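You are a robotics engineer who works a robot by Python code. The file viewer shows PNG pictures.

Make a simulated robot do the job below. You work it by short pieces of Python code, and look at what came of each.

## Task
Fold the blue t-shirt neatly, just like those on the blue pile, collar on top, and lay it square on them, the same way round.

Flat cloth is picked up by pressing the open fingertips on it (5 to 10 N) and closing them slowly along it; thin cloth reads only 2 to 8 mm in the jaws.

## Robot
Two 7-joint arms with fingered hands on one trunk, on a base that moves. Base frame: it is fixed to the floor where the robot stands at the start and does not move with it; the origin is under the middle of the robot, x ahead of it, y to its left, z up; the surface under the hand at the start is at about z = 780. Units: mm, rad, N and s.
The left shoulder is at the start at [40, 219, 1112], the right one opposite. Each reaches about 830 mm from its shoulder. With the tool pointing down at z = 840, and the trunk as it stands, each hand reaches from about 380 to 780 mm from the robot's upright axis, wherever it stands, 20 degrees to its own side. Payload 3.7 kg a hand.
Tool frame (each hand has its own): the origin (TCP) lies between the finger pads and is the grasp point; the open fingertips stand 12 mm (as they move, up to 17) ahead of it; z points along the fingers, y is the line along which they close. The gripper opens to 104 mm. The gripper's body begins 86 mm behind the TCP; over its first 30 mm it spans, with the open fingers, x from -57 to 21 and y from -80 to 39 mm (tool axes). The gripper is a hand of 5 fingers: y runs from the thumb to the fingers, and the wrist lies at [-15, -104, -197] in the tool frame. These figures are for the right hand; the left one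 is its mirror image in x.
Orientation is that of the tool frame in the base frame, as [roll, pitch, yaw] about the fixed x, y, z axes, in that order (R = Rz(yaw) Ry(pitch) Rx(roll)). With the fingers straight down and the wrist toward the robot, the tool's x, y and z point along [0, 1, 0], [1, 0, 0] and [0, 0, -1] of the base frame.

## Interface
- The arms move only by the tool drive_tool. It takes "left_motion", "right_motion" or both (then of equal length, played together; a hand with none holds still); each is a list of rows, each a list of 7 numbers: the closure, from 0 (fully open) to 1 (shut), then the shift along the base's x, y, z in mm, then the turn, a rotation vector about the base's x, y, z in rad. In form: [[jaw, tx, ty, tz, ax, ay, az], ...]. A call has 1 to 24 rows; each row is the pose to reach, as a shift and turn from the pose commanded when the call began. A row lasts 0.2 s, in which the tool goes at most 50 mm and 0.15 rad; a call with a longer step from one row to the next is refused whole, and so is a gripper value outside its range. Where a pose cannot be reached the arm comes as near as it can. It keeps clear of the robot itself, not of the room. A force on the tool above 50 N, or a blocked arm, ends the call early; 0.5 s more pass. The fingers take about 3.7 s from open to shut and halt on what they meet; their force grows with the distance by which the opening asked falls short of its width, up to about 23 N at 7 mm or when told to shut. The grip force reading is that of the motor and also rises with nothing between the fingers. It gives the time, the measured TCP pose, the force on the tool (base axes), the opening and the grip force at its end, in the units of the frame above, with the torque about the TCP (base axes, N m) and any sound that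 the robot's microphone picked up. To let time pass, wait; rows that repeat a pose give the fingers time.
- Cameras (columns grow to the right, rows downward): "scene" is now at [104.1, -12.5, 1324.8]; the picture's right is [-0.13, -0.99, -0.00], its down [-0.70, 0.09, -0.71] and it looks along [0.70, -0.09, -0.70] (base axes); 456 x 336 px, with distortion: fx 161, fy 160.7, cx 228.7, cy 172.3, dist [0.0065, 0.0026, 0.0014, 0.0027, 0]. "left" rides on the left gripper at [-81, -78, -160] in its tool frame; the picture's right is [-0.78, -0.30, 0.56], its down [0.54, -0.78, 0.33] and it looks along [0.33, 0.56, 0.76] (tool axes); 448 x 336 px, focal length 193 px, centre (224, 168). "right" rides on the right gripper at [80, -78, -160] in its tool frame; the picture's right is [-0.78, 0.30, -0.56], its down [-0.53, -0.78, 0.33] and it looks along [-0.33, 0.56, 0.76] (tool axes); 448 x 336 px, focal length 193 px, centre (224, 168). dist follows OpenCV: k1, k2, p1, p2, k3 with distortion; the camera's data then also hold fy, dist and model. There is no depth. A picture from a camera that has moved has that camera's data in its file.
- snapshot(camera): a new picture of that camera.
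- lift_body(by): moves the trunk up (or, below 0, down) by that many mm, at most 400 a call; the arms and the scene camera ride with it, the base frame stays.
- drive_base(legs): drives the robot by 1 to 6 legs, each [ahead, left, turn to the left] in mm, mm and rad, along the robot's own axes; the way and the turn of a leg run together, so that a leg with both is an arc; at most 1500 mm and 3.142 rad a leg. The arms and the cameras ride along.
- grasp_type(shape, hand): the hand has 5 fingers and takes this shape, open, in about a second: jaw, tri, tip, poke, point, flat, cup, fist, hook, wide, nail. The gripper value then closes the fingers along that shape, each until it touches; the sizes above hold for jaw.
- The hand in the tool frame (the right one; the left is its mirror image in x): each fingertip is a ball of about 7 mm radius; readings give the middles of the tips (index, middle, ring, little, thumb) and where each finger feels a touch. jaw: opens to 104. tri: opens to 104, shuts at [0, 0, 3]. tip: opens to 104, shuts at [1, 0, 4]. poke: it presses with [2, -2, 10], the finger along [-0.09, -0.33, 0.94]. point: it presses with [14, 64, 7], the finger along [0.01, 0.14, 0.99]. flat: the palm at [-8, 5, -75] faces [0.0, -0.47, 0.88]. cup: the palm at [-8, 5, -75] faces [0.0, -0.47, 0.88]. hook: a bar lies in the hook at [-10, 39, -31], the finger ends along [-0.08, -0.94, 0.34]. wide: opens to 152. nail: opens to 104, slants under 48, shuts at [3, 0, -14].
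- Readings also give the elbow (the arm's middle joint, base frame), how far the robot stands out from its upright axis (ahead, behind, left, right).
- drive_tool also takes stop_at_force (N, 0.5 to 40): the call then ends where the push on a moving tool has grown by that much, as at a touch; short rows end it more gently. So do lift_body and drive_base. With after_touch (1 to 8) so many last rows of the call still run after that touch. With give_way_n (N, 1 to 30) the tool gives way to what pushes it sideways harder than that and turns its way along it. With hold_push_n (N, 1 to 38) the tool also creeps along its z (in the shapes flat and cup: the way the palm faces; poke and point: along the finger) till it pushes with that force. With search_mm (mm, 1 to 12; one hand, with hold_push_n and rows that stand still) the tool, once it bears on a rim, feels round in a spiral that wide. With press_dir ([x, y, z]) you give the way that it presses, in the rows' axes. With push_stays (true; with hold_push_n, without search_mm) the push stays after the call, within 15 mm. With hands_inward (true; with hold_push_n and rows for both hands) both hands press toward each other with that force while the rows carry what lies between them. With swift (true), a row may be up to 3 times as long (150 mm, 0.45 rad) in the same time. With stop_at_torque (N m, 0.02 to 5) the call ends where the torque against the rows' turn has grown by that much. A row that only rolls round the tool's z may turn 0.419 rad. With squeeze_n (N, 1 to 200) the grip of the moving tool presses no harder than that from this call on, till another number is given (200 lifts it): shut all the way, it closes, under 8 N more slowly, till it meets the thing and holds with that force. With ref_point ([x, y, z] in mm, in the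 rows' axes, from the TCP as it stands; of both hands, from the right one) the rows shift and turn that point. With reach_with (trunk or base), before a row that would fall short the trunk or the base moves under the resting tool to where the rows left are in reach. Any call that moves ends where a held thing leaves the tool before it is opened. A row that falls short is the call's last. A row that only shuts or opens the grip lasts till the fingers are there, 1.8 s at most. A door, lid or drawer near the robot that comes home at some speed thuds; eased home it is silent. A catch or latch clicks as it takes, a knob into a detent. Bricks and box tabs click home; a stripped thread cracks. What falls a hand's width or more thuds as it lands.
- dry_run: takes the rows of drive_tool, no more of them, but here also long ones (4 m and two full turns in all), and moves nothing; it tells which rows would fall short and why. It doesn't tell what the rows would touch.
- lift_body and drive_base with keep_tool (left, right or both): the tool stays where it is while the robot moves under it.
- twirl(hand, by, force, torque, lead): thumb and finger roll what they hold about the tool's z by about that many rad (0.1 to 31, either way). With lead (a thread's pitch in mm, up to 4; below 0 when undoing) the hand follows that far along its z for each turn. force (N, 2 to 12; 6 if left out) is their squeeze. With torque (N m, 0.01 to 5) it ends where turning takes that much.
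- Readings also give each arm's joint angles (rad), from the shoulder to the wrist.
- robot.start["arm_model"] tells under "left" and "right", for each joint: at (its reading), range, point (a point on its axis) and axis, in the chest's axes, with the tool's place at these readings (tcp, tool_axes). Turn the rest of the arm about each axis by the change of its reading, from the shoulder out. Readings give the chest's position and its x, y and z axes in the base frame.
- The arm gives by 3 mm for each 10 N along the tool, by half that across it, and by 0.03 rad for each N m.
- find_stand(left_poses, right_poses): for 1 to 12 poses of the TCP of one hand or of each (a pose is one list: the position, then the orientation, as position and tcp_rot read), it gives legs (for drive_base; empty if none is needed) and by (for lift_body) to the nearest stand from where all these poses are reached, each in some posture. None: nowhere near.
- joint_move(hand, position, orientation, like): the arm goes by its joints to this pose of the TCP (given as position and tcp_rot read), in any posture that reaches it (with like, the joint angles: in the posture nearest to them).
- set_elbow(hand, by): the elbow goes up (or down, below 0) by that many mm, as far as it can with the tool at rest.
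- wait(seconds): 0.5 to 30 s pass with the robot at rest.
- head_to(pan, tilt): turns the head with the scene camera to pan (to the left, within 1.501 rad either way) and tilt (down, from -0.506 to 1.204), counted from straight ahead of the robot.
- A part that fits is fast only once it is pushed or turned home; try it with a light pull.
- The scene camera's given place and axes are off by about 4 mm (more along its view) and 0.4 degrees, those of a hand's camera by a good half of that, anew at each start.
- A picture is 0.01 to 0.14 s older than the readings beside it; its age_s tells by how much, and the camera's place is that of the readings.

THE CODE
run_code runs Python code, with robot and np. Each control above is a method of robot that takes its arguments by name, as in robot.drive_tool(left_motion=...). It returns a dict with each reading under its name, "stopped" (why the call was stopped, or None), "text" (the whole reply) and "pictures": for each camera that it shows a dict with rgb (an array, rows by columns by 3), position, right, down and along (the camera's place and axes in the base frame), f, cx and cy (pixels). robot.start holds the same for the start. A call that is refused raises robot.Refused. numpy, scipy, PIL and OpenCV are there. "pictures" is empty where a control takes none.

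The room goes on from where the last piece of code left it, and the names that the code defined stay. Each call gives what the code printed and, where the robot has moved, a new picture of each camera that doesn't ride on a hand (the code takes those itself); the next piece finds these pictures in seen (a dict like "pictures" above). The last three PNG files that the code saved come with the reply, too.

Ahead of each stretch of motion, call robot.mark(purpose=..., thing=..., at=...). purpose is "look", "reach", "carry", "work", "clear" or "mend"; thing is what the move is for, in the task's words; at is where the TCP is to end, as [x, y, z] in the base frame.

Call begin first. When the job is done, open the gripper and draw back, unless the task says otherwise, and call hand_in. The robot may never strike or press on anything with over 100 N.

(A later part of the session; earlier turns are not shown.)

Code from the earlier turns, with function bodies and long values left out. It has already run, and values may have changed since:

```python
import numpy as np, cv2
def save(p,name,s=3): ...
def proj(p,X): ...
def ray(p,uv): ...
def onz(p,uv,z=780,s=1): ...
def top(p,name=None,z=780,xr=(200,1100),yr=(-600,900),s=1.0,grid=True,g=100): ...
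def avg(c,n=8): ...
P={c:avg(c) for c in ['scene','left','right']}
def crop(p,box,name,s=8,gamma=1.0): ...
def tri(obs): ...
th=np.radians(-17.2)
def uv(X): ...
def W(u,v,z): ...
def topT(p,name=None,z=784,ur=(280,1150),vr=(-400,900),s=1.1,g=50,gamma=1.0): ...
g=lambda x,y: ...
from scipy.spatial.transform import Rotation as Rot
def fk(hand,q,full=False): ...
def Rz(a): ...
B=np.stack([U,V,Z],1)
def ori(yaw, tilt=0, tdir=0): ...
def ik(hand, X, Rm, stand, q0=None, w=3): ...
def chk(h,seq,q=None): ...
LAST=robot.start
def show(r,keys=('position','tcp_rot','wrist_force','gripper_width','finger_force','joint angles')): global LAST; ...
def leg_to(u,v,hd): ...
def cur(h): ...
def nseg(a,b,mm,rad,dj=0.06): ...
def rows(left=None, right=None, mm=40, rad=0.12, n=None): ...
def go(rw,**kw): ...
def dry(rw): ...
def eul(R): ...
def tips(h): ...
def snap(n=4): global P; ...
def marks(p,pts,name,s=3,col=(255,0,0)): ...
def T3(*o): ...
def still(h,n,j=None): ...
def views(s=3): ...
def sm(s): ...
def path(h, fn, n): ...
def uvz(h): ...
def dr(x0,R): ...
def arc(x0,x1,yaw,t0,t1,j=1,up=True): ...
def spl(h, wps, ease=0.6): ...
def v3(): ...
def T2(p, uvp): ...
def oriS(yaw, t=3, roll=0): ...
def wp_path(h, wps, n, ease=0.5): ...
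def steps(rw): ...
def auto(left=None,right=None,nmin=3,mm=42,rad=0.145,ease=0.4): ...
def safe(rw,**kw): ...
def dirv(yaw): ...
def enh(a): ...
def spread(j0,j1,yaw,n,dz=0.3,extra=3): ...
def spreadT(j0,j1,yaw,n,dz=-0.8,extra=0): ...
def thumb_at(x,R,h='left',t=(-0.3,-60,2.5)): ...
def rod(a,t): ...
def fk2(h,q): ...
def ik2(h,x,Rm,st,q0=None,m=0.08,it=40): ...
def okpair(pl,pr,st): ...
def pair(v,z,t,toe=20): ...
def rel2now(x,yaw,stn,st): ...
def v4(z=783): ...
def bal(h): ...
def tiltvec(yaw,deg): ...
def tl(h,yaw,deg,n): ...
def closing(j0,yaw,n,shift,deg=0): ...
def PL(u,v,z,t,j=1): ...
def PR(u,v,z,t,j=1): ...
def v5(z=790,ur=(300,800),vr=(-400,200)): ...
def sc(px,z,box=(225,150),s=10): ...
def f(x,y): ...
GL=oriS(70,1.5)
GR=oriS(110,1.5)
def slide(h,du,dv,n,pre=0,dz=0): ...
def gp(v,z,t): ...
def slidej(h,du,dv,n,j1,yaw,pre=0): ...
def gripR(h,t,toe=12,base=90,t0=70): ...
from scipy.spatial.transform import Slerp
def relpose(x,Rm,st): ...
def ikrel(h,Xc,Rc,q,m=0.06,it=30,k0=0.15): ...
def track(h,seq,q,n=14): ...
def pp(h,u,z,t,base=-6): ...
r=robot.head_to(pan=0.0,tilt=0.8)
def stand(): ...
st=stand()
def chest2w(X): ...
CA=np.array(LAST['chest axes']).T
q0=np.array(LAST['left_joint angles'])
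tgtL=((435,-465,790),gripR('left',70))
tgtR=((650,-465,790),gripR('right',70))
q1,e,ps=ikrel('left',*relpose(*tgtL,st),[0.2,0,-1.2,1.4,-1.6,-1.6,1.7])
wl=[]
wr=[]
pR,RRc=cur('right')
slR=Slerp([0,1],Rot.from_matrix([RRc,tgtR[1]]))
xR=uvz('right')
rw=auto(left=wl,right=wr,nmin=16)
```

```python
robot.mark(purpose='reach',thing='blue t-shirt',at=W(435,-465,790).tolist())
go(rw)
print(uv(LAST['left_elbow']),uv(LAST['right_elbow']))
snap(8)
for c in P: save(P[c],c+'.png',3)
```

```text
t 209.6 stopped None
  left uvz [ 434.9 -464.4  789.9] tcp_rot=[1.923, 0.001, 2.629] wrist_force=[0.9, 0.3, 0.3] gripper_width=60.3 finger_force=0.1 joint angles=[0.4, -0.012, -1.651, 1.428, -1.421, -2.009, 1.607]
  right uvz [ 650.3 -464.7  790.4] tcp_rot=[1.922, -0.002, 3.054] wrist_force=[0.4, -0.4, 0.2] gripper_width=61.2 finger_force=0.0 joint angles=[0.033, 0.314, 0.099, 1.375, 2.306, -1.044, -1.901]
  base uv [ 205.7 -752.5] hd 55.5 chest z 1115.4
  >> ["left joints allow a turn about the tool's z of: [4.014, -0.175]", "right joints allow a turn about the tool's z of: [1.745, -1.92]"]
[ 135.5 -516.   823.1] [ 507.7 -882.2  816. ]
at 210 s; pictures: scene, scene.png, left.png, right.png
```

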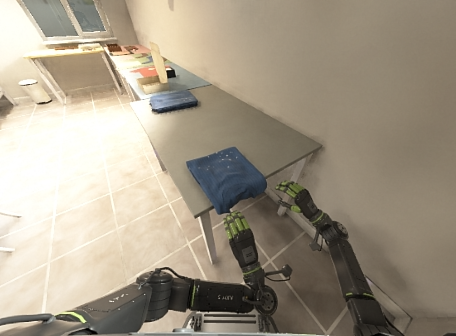

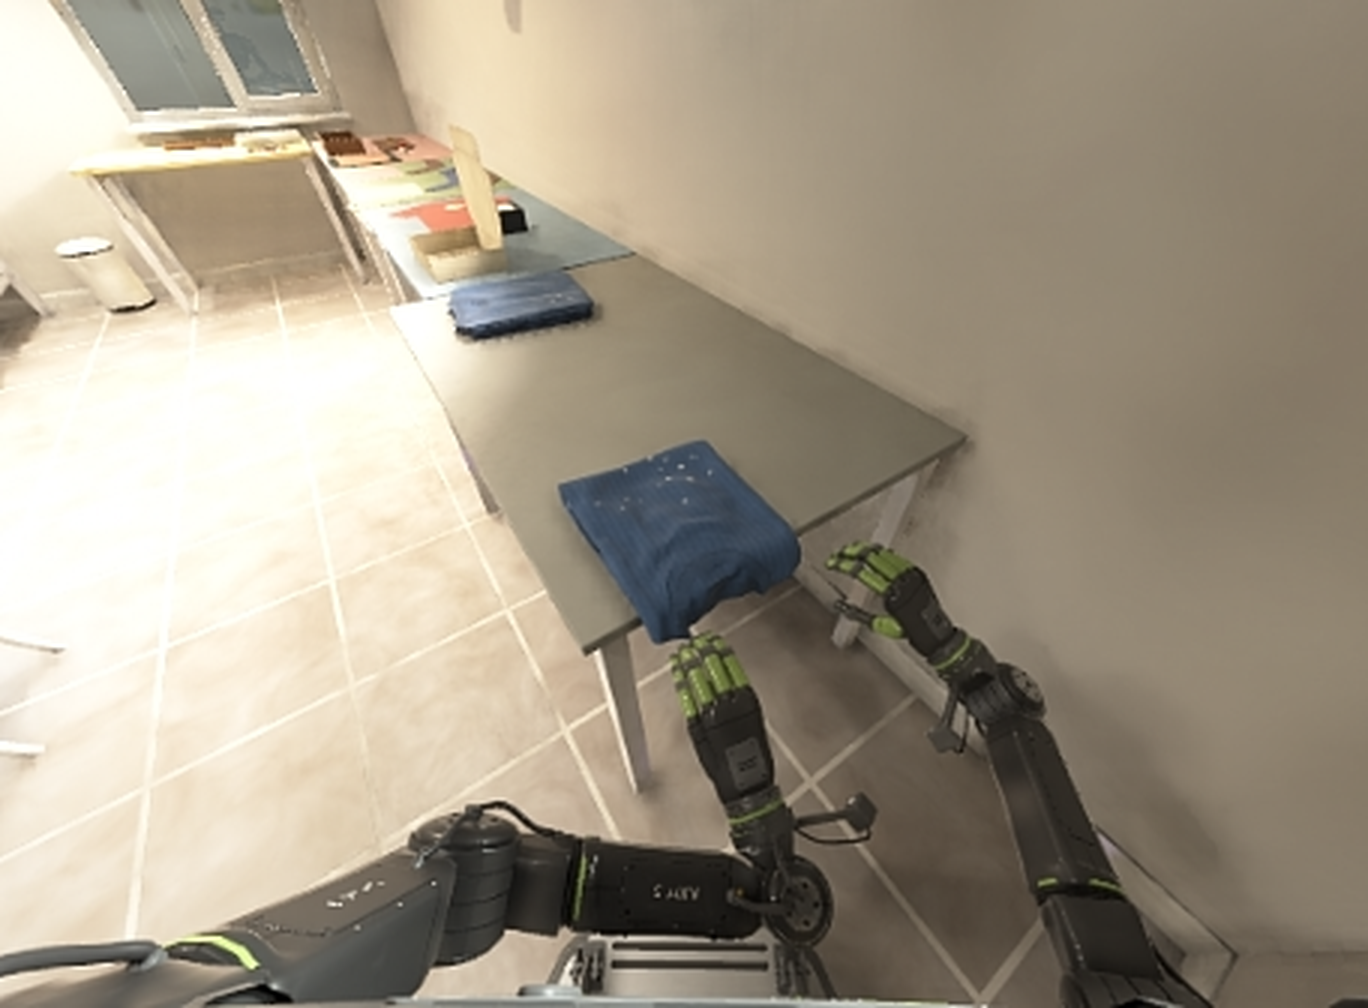

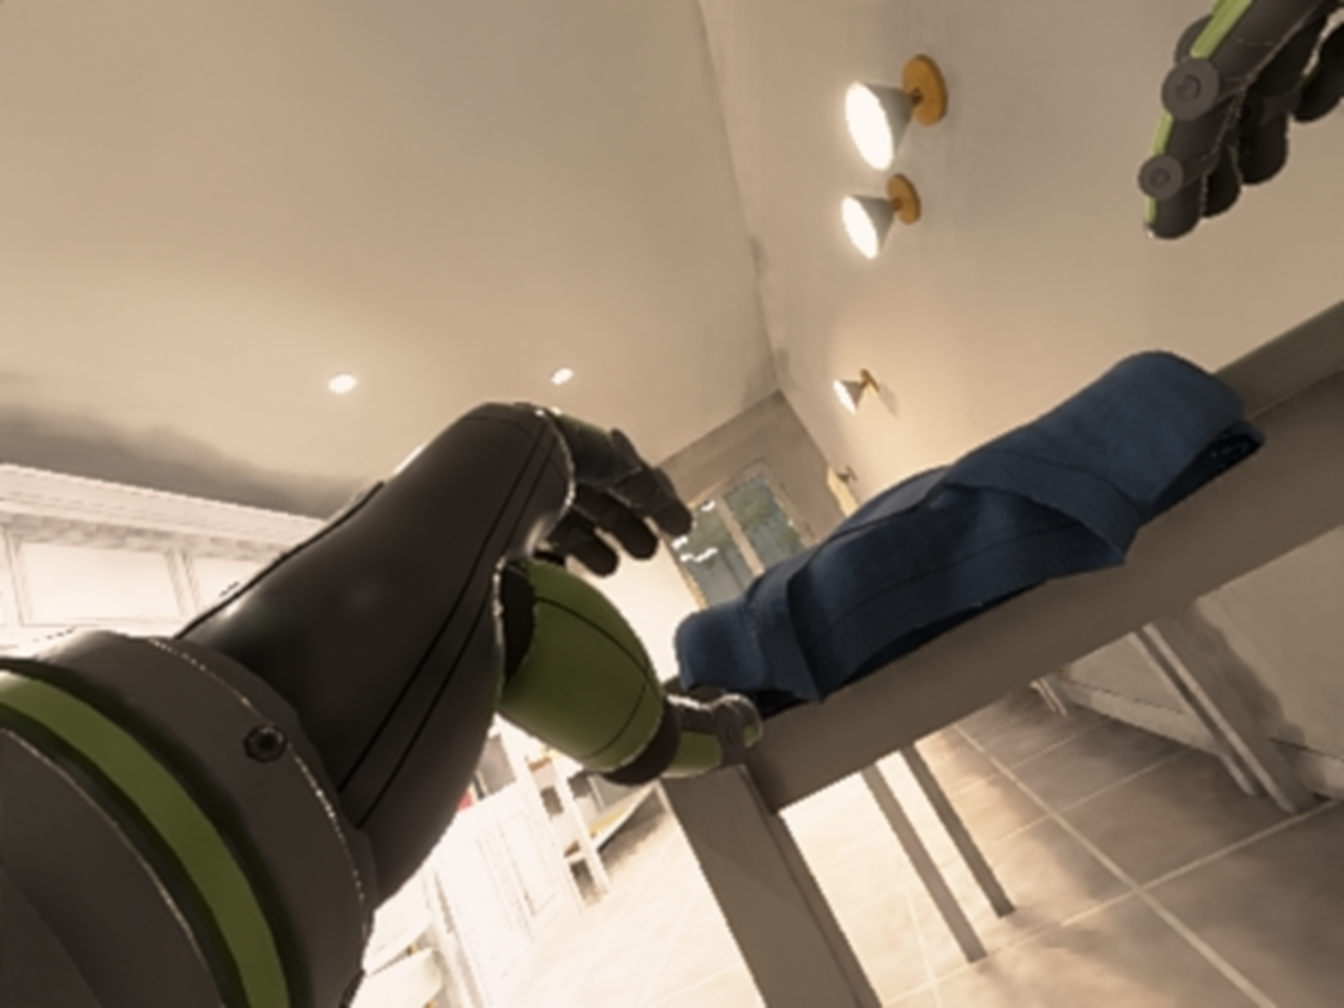

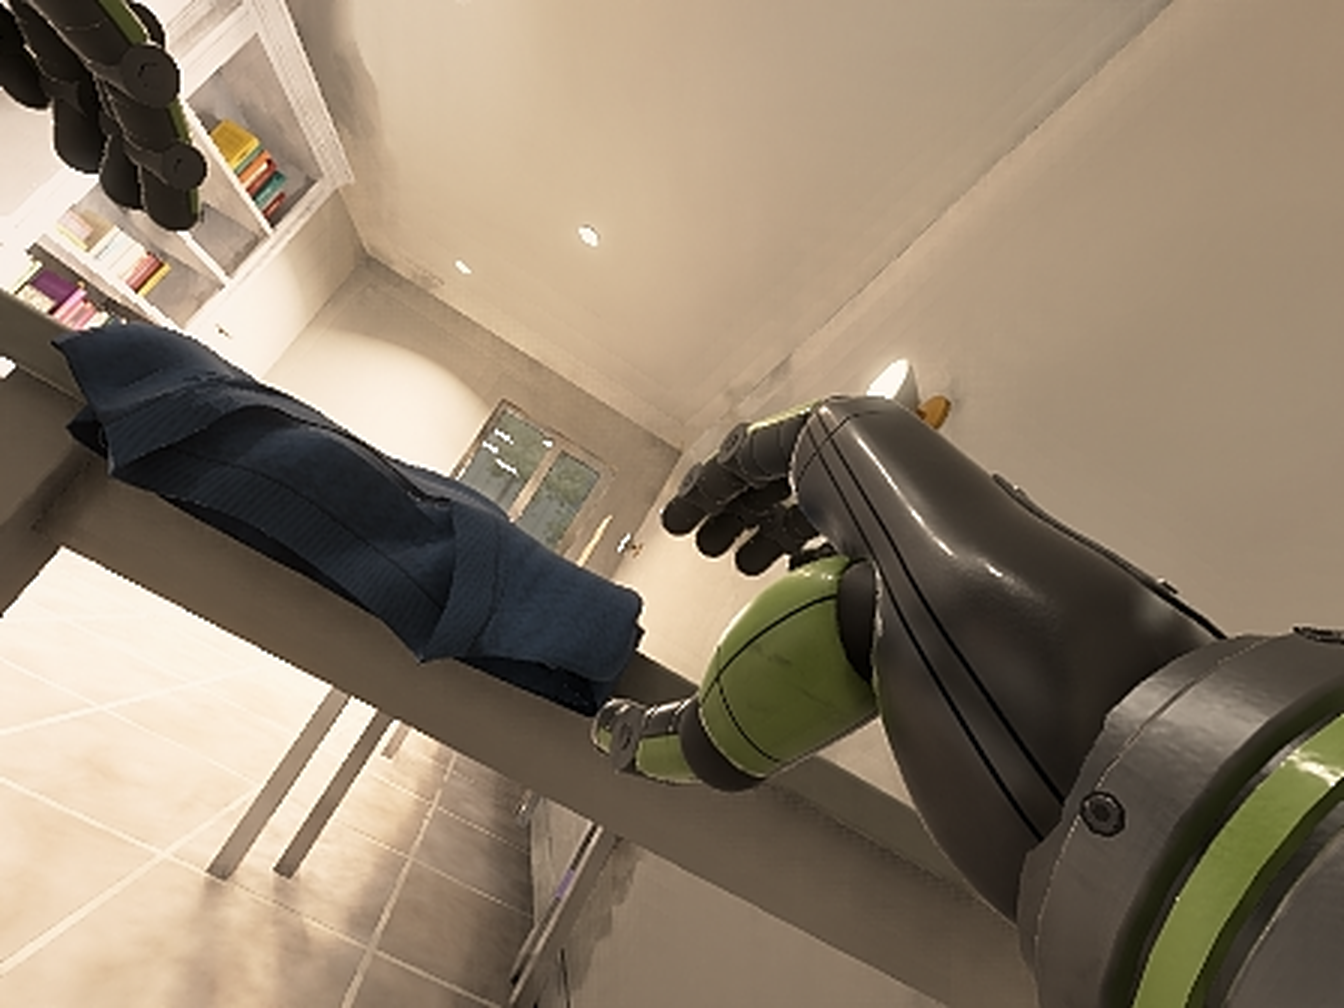

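```python
Lp,Rp=P['left'],P['right'];PE=dict(P)
crop(Lp,(215,105,440,250),'left.png',s=7,gamma=0.45);crop(Rp,(5,95,230,250),'right.png',s=7,gamma=0.45)
print('near tip',T3((Lp,(818,698)),(Rp,(111,474))))
print('far tip',T3((Lp,(1124,565)),(Rp,(422,661))))
print('far hem corner',T3((Lp,(1264,440)),(Rp,(597,714))))
topT(P['scene'],'c.png',z=780,ur=(300,800),vr=(-500,100),s=2,gamma=0.7);
```

```text
near tip (array([ 453.7, -395.2,  738.9]), [array([-0.3, -0.6]), array([-0.5,  0.5])])
far tip (array([ 586.2, -382.8,  728.7]), [array([-1. , -1.2]), array([-0.8,  1.2])])
far hem corner (array([ 667. , -365.6,  742.4]), [array([-0.3, -0.3]), array([-0.1,  0.3])])
at 210 s; pictures: left.png, right.png, c.png
```

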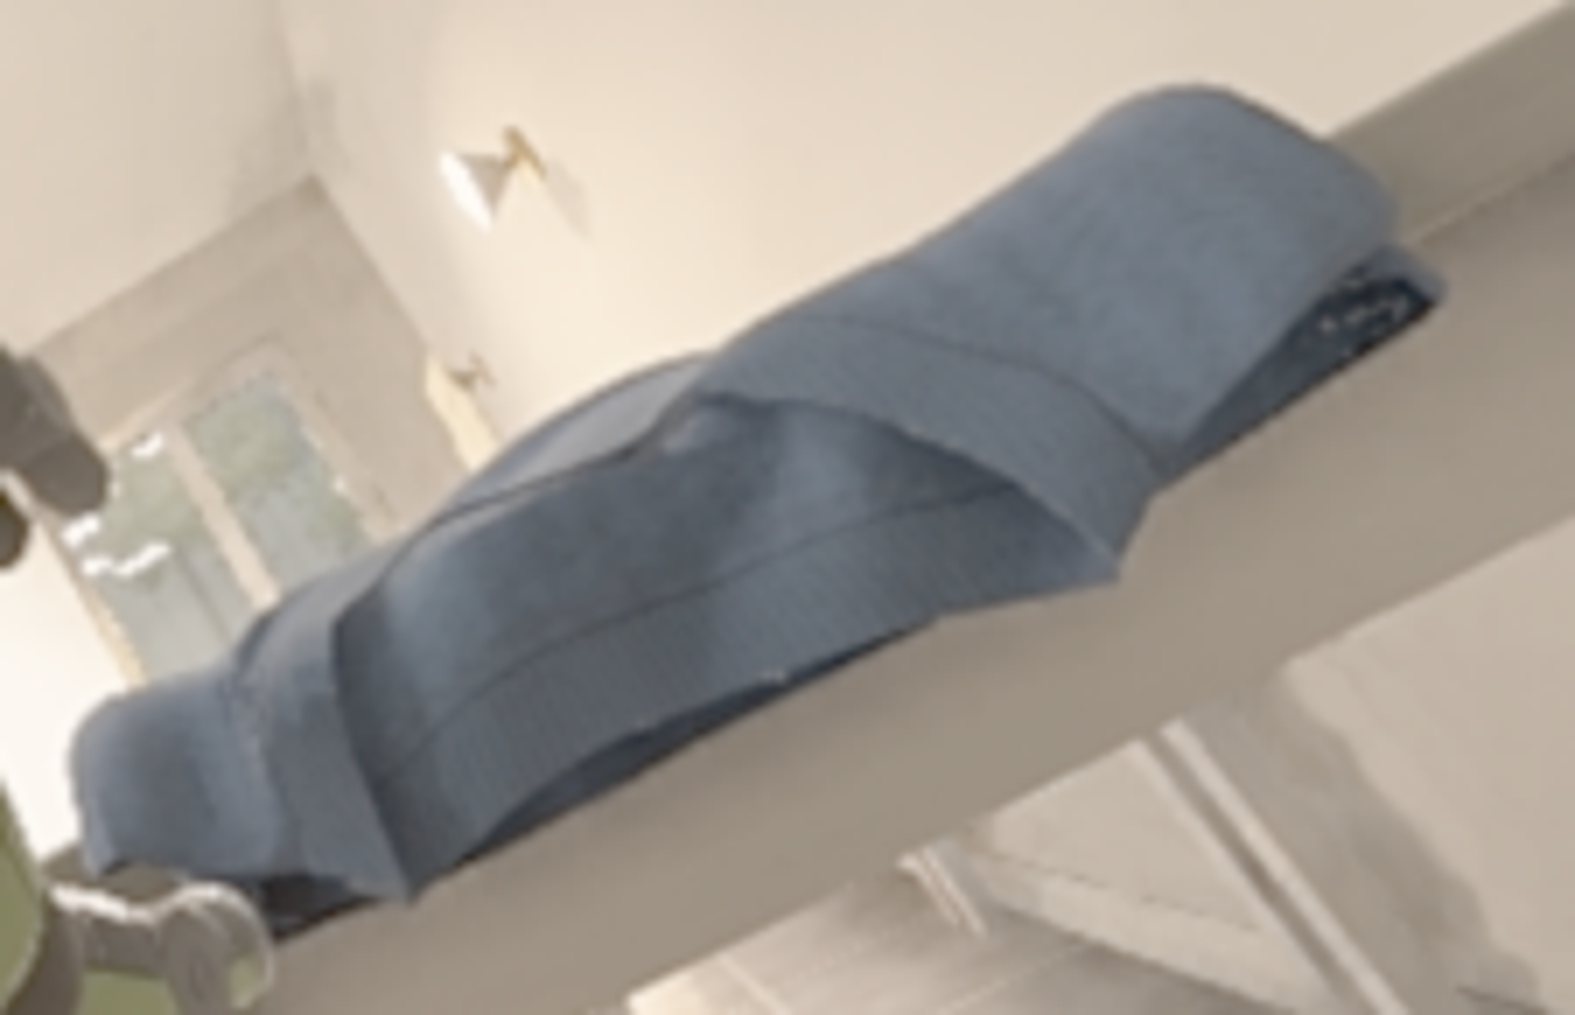

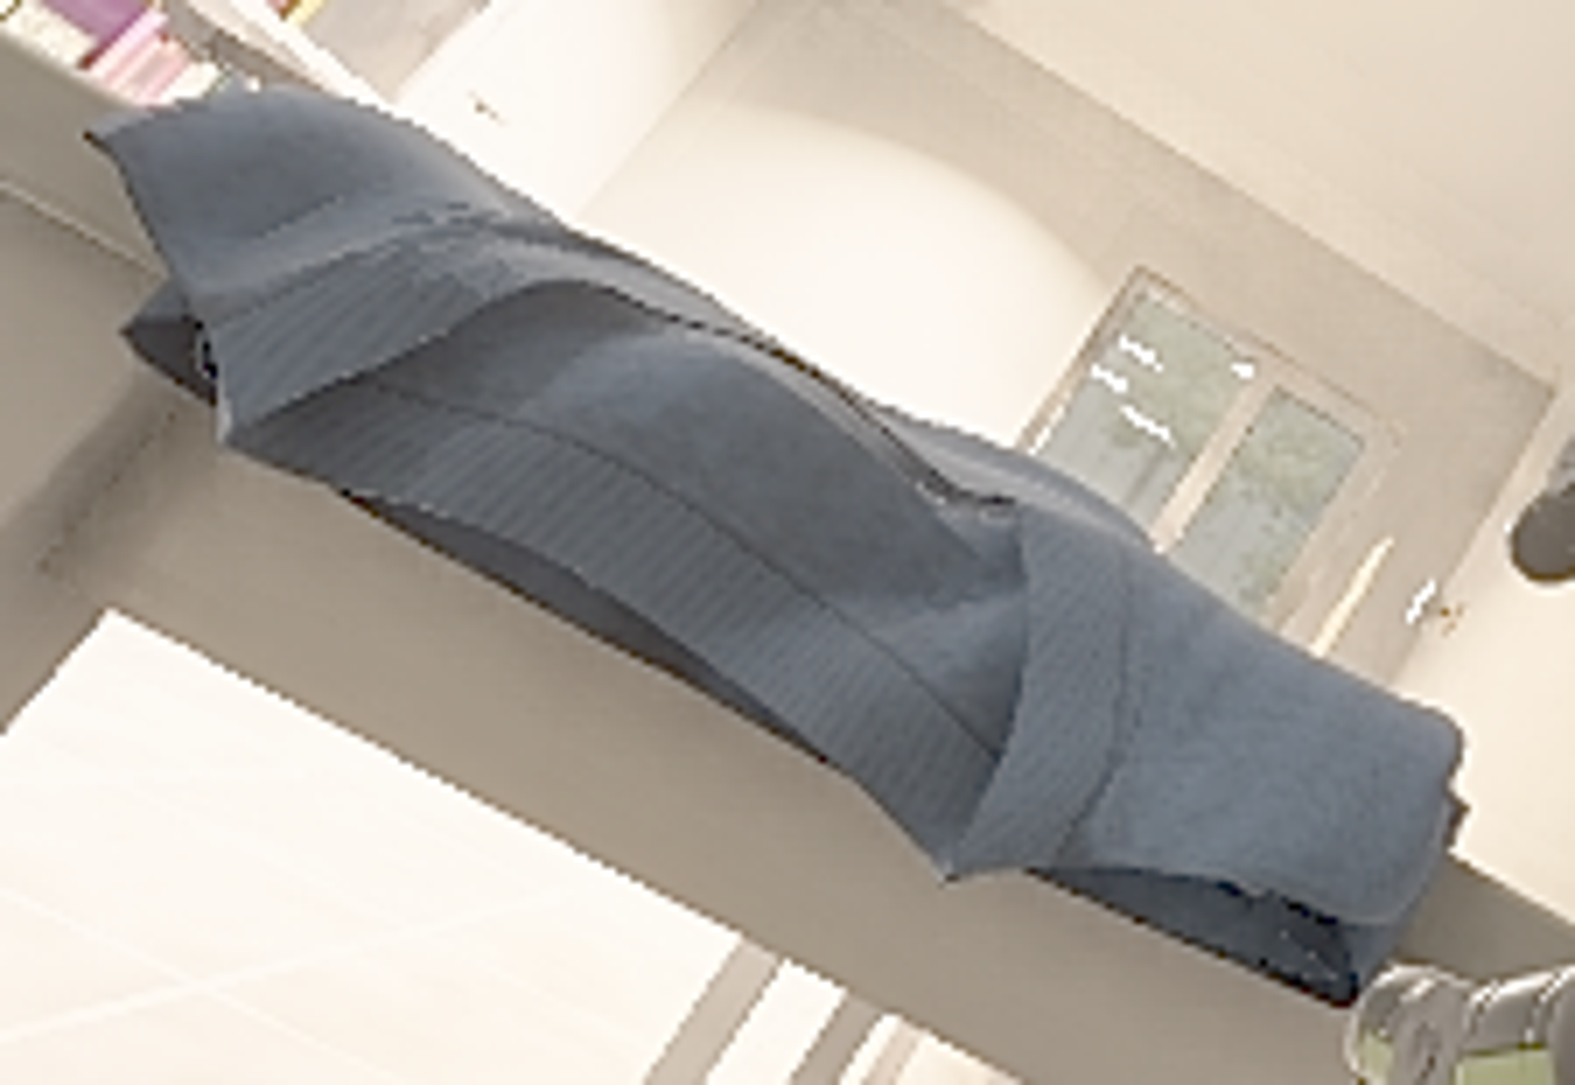

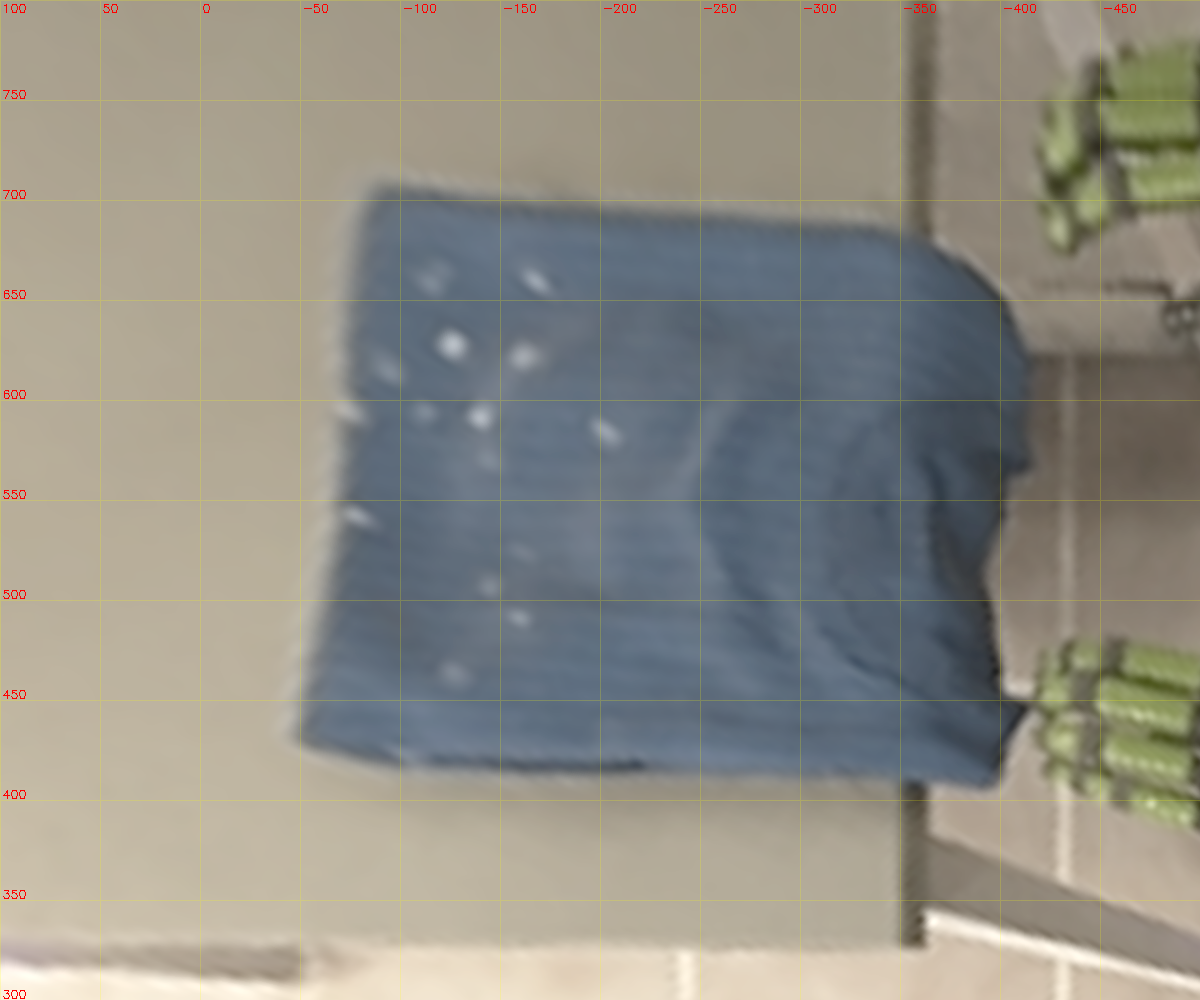

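```python
def cpx(px,box,s): return ((px[0]+.5)/s-.5+box[0],(px[1]+.5)/s-.5+box[1])
def onpl(p,px,ax,val):
    d=B.T@ray(p,np.array(px));o=uv(p['position']);return (o+d*(val-o[ax])/d[ax]).round(1)
print('cams',uv(Lp['position']),uv(Rp['position']))
for u in (410,417,424): print('near hem corner',onpl(Rp,cpx((122,330),(5,95),7),0,u),'near shoulder corner',onpl(Rp,cpx((88,135),(5,95),7),0,u))
for vv in (-365,-375,-385):
    print(vv,'hem L',[onpl(Lp,cpx(p,(215,105),7),1,vv) for p in ((275,942),(380,902),(490,848),(940,615),(1180,478),(1435,305))])
    print(vv,'hem R',[onpl(Rp,cpx(p,(5,95),7),1,vv) for p in ((210,400),(340,490),(830,765),(1030,875),(1340,1003))])
print('lip low',onpl(Lp,f(1300,388),1,-353),onpl(Rp,f(30,372),1,-353),'lip top',onpl(Lp,f(1300,326),1,-353),onpl(Rp,f(660,662),1,-353))
print('apron/leg corner',T3((Lp,(776,811)),(Rp,(62,547))))
print('far shoulder edge',T3((Lp,(1243,408)),(Rp,(606,681))))
print(LAST['left_fingertips'],LAST['right_fingertips'])
```

```text
cams [ 476.6 -654.4  771.7] [ 609.  -654.1  771.8]
near hem corner [ 410.  -364.2  744.2] near shoulder corner [ 410.  -397.9  771. ]
near hem corner [ 417.  -374.4  745.2] near shoulder corner [ 417.  -406.9  771.1]
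near hem corner [ 424.  -384.6  746.2] near shoulder corner [ 424.  -415.9  771.1]
-365 hem L [array([ 423.2, -365. ,  737.7]), array([ 445.9, -365. ,  735.1]), array([ 470.3, -365. ,  734.4]), array([ 564.9, -365. ,  733.6]), array([ 613.1, -365. ,  735.2]), array([ 664.8, -365. ,  740.8])]
-365 hem R [array([ 429.1, -365. ,  740.9]), array([ 455.6, -365. ,  737.8]), array([ 554.2, -365. ,  735.5]), array([ 597.3, -365. ,  734.8]), array([ 663.8, -365. ,  740.9])]
-375 hem L [array([ 425.1, -375. ,  738.8]), array([ 447. , -375. ,  736.3]), array([ 470.5, -375. ,  735.7]), array([ 561.9, -375. ,  734.9]), array([ 608.4, -375. ,  736.4]), array([ 658.3, -375. ,  741.9])]
-375 hem R [array([ 435.4, -375. ,  742. ]), array([ 460.9, -375. ,  739. ]), array([ 556.1, -375. ,  736.7]), array([ 597.7, -375. ,  736.1]), array([ 661.9, -375. ,  741.9])]
-385 hem L [array([ 426.9, -385. ,  740. ]), array([ 448. , -385. ,  737.6]), array([ 470.7, -385. ,  737. ]), array([ 558.8, -385. ,  736.3]), array([ 603.6, -385. ,  737.7]), array([ 651.8, -385. ,  743. ])]
-385 hem R [array([ 441.6, -385. ,  743. ]), array([ 466.2, -385. ,  740.1]), array([ 558., -385.,  738.]), array([ 598.1, -385. ,  737.4]), array([ 660., -385.,  743.])]
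lip low [ 700.  -353.   752.5] [ 376.9 -353.   755.5] lip top [ 717.2 -353.   775.4] [ 685.8 -353.   778.3]
apron/leg corner (array([ 387.3, -276.2,  679.5]), [array([-0.5, -1.1]), array([-1.1,  1. ])])
far shoulder edge (array([ 660.9, -378.2,  758.2]), [array([-0.2, -0.3]), array([-0.1,  0.3])])
[[-6.6, 37.4, 3.9], [10.8, 37.3, 3.6], [27.6, 38.1, 0.3], [43.6, 40.6, -13.2], [0.2, -38.2, 2.1]] [[6.1, 36.2, 4.5], [-11.5, 38.1, 3.9], [-27.3, 38.4, 0.0], [-42.7, 40.7, -12.0], [-0.5, -38.8, 2.7]]
at 210 s; pictures: none, as the robot has not moved
```

```python
def TH(h,u,v,z,j,t):
    Rm=gripR(h,t);return (j,tuple(thumb_at((u,v,z),Rm,h,(0,-(8+52*(1-j)),2.5))),Rm)
rw=auto(left=[TH('left',432,-420,714,0.1,76),TH('left',435,-380,710,0.05,78),TH('left',440,-343,712,0.05,78)],
        right=[TH('right',646,-420,714,0.1,76),TH('right',642,-380,710,0.05,78),TH('right',637,-343,712,0.05,78)],nmin=13)
dry(rw)
robot.mark(purpose='reach',thing='blue t-shirt',at=W(*TH('left',440,-343,712,0.05,78)[1]).tolist())
safe(rw)
for h in ('left','right'): print(h,[uv(t) for t in tips(h)])
snap(8);save(P['scene'],'scene.png');crop(P['left'],(150,20,448,300),'left.png',s=4,gamma=0.55);crop(P['right'],(0,20,298,300),'right.png',s=4,gamma=0.55)
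```

```text
13 rows: every row is in reach
left fingertips at the last pose, as now bent (base frame): [[337.0, -444.0, 804.0], [322.0, -436.0, 805.0], [305.0, -431.0, 807.0], [286.0, -434.0, 812.0], [322.0, -454.0, 731.0]]
right fingertips at the last pose, as now bent (base frame): [[500.0, -494.0, 804.0], [517.0, -496.0, 805.0], [534.0, -501.0, 807.0], [547.0, -514.0, 811.0], [507.0, -512.0, 730.0]]
t 213.4 stopped None
  left uvz [ 443.7 -335.   769. ] tcp_rot=[1.78, -0.029, 2.636] wrist_force=[0.9, 0.7, 0.1] gripper_width=95.9 finger_force=0.0 joint angles=[0.405, 0.073, -1.354, 1.171, -1.55, -1.707, 1.859]
  right uvz [ 634.1 -333.8  768.8] tcp_rot=[1.784, 0.027, 3.047] wrist_force=[0.7, -0.7, -0.3] gripper_width=95.7 finger_force=0.1 joint angles=[0.449, 0.084, 0.07, 0.73, 2.297, -1.225, -2.257]
  base uv [ 205.7 -752.5] hd 55.5 chest z 1115.2
  >> ["left joints allow a turn about the tool's z of: [4.538, -0.524]", "right joints allow a turn about the tool's z of: [1.92, -1.047]"]
left [array([ 454.2, -322. ,  822. ]), array([ 438.2, -317.8,  823.5]), array([ 419.8, -317.3,  826.4]), array([ 401.8, -333.2,  828.4]), array([ 439.5, -344.8,  712.5])]
right [array([ 624.2, -321.2,  823.2]), array([ 639.5, -316.5,  823. ]), array([ 657.1, -315.5,  824.7]), array([ 676.1, -331.5,  827.3]), array([ 637.2, -343.5,  713. ])]
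at 213 s; pictures: scene, scene.png, left.png, right.png
```

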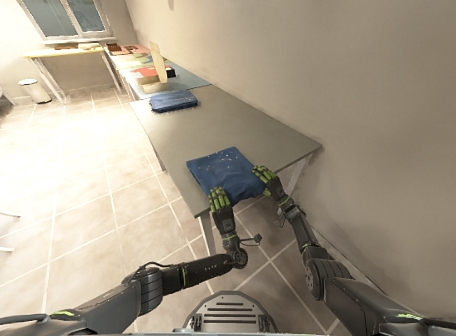

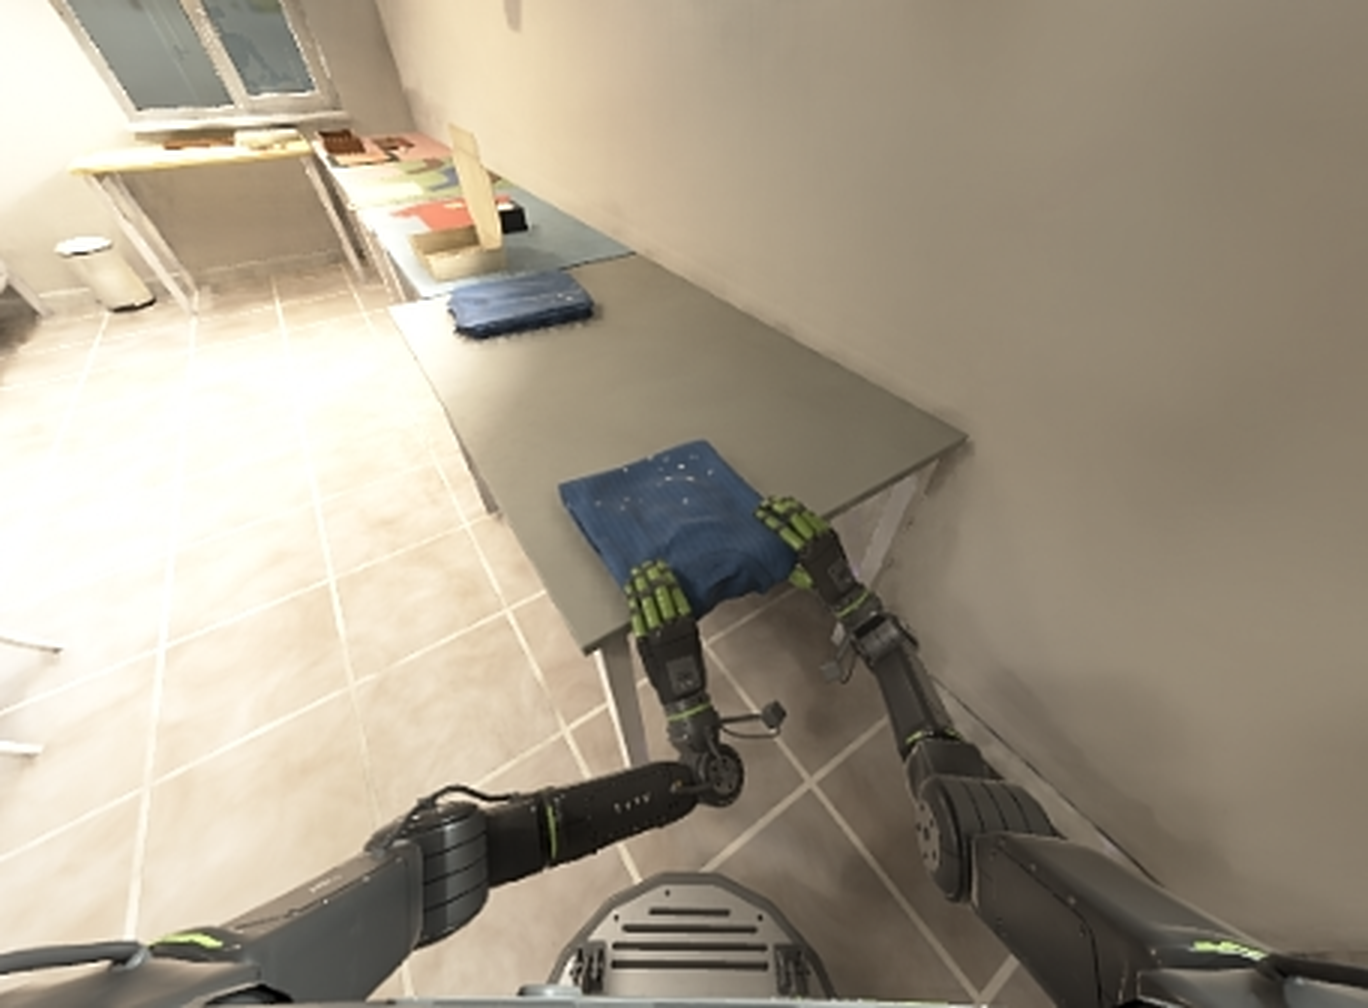

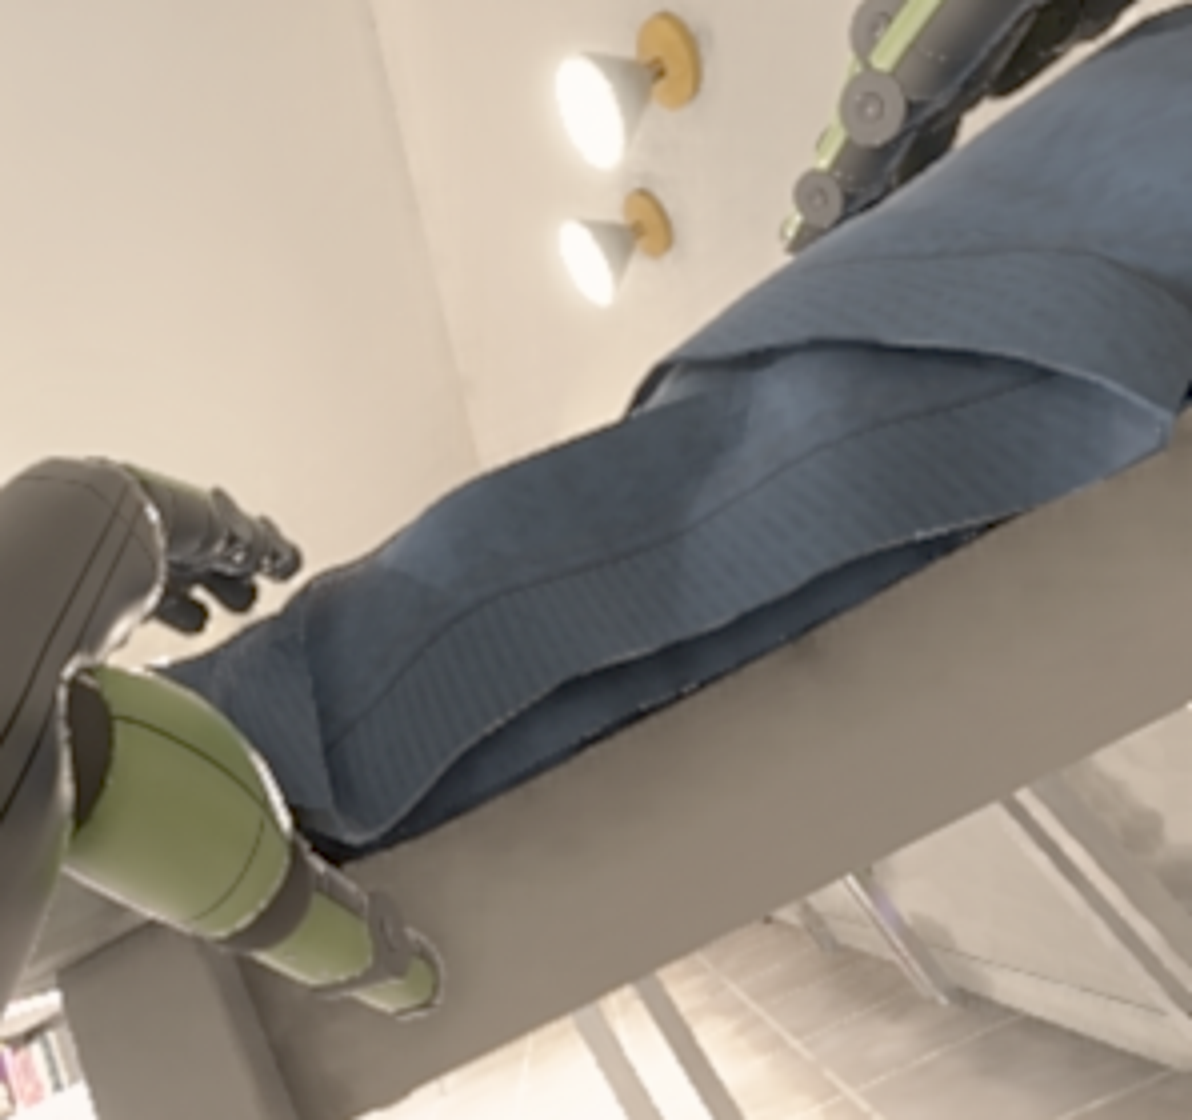

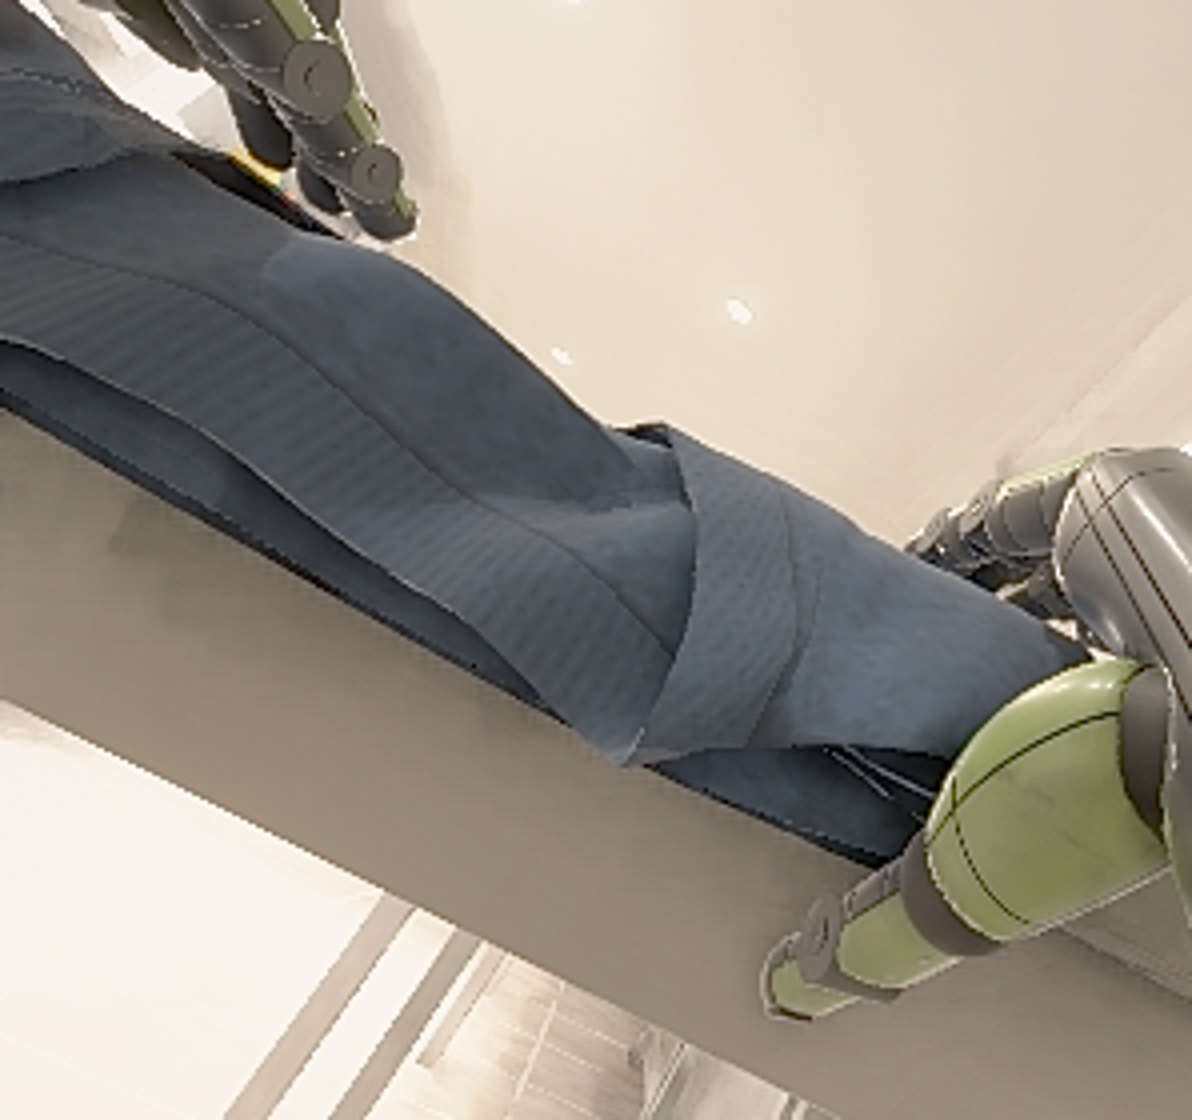

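```python
path=[(-346,727,0.17,77),(-362,741,0.31,75),(-372,757,0.47,73),(-376,773,0.63,72)]
rw=auto(left=[TH('left',437,*p) for p in path],right=[TH('right',638,*p) for p in path],nmin=15,ease=0.15)
safe(rw)
for h in ('left','right'): print(h,[uv(t) for t in tips(h)])
snap(8);crop(P['scene'],(170,130,310,230),'scene.png',s=9,gamma=0.7);crop(P['left'],(150,20,448,300),'left.png',s=4,gamma=0.55);crop(P['right'],(0,20,298,300),'right.png',s=4,gamma=0.55)
```

```text
Traceback (most recent call last):
  File "code96", line 2, in <module>
    rw=auto(left=[TH('left',437,*p) for p in path],right=[TH('right',638,*p) for p in path],nmin=15,ease=0.15)
  File "code29", line 11, in auto
    if left: rw['left_motion']=wp_path('left',left,n,ease)
                               ~~~~~~~^^^^^^^^^^^^^^^^^^^^
  File "code27", line 12, in wp_path
    return path(h,fn,n)
TypeError: 'list' object is not callable
at 213 s; pictures: none, as the robot has not moved
```

```python
scoop=path
def path(h,fn,n):
    p0,r0=cur(h); out=[]
    for i in range(1,n+1):
        j,x,R=fn(i/n)
        out.append([float(j)]+list(map(float,W(*x)-p0))+list(map(float,Rot.from_matrix(R@r0.T).as_rotvec())))
    return out
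rw=auto(left=[TH('left',437,*p) for p in scoop],right=[TH('right',638,*p) for p in scoop],nmin=15,ease=0.15)
robot.mark(purpose='reach',thing='blue t-shirt',at=W(*TH('left',437,*scoop[-1])[1]).tolist())
safe(rw)
for h in ('left','right'): print(h,[uv(t) for t in tips(h)])
snap(8);crop(P['scene'],(170,130,310,230),'scene.png',s=9,gamma=0.7);crop(P['left'],(150,20,448,300),'left.png',s=4,gamma=0.55);crop(P['right'],(0,20,298,300),'right.png',s=4,gamma=0.55)
```

```text
t 217.0 stopped None
  left uvz [ 438.6 -369.8  799.6] tcp_rot=[1.888, -0.012, 2.633] wrist_force=[0.5, 0.5, -0.5] gripper_width=36.3 finger_force=0.1 joint angles=[0.353, 0.105, -1.342, 1.449, -1.518, -1.703, 1.653]
  right uvz [ 636.6 -370.5  799.8] tcp_rot=[1.884, 0.009, 3.048] wrist_force=[-0.3, -0.3, 0.1] gripper_width=38.4 finger_force=0.1 joint angles=[0.25, 0.187, 0.007, 1.187, 2.25, -0.986, -1.979]
  base uv [ 205.7 -752.5] hd 55.5 chest z 1115.4
  >> ["left joints allow a turn about the tool's z of: [4.538, -0.524]", "right joints allow a turn about the tool's z of: [1.745, -1.745]"]
left [array([ 447.2, -359.9,  822.9]), array([ 430.1, -355.7,  822.8]), array([ 414.7, -356.3,  825.6]), array([ 396.6, -363.2,  831.3]), array([ 437.8, -375.7,  773.3])]
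right [array([ 627.9, -360.2,  823.2]), array([ 644.6, -356.3,  823.1]), array([ 661.7, -356.3,  824.9]), array([ 678.5, -361. ,  837.9]), array([ 637.9, -375.6,  773.2])]
at 217 s; pictures: scene, scene.png, left.png, right.png
```

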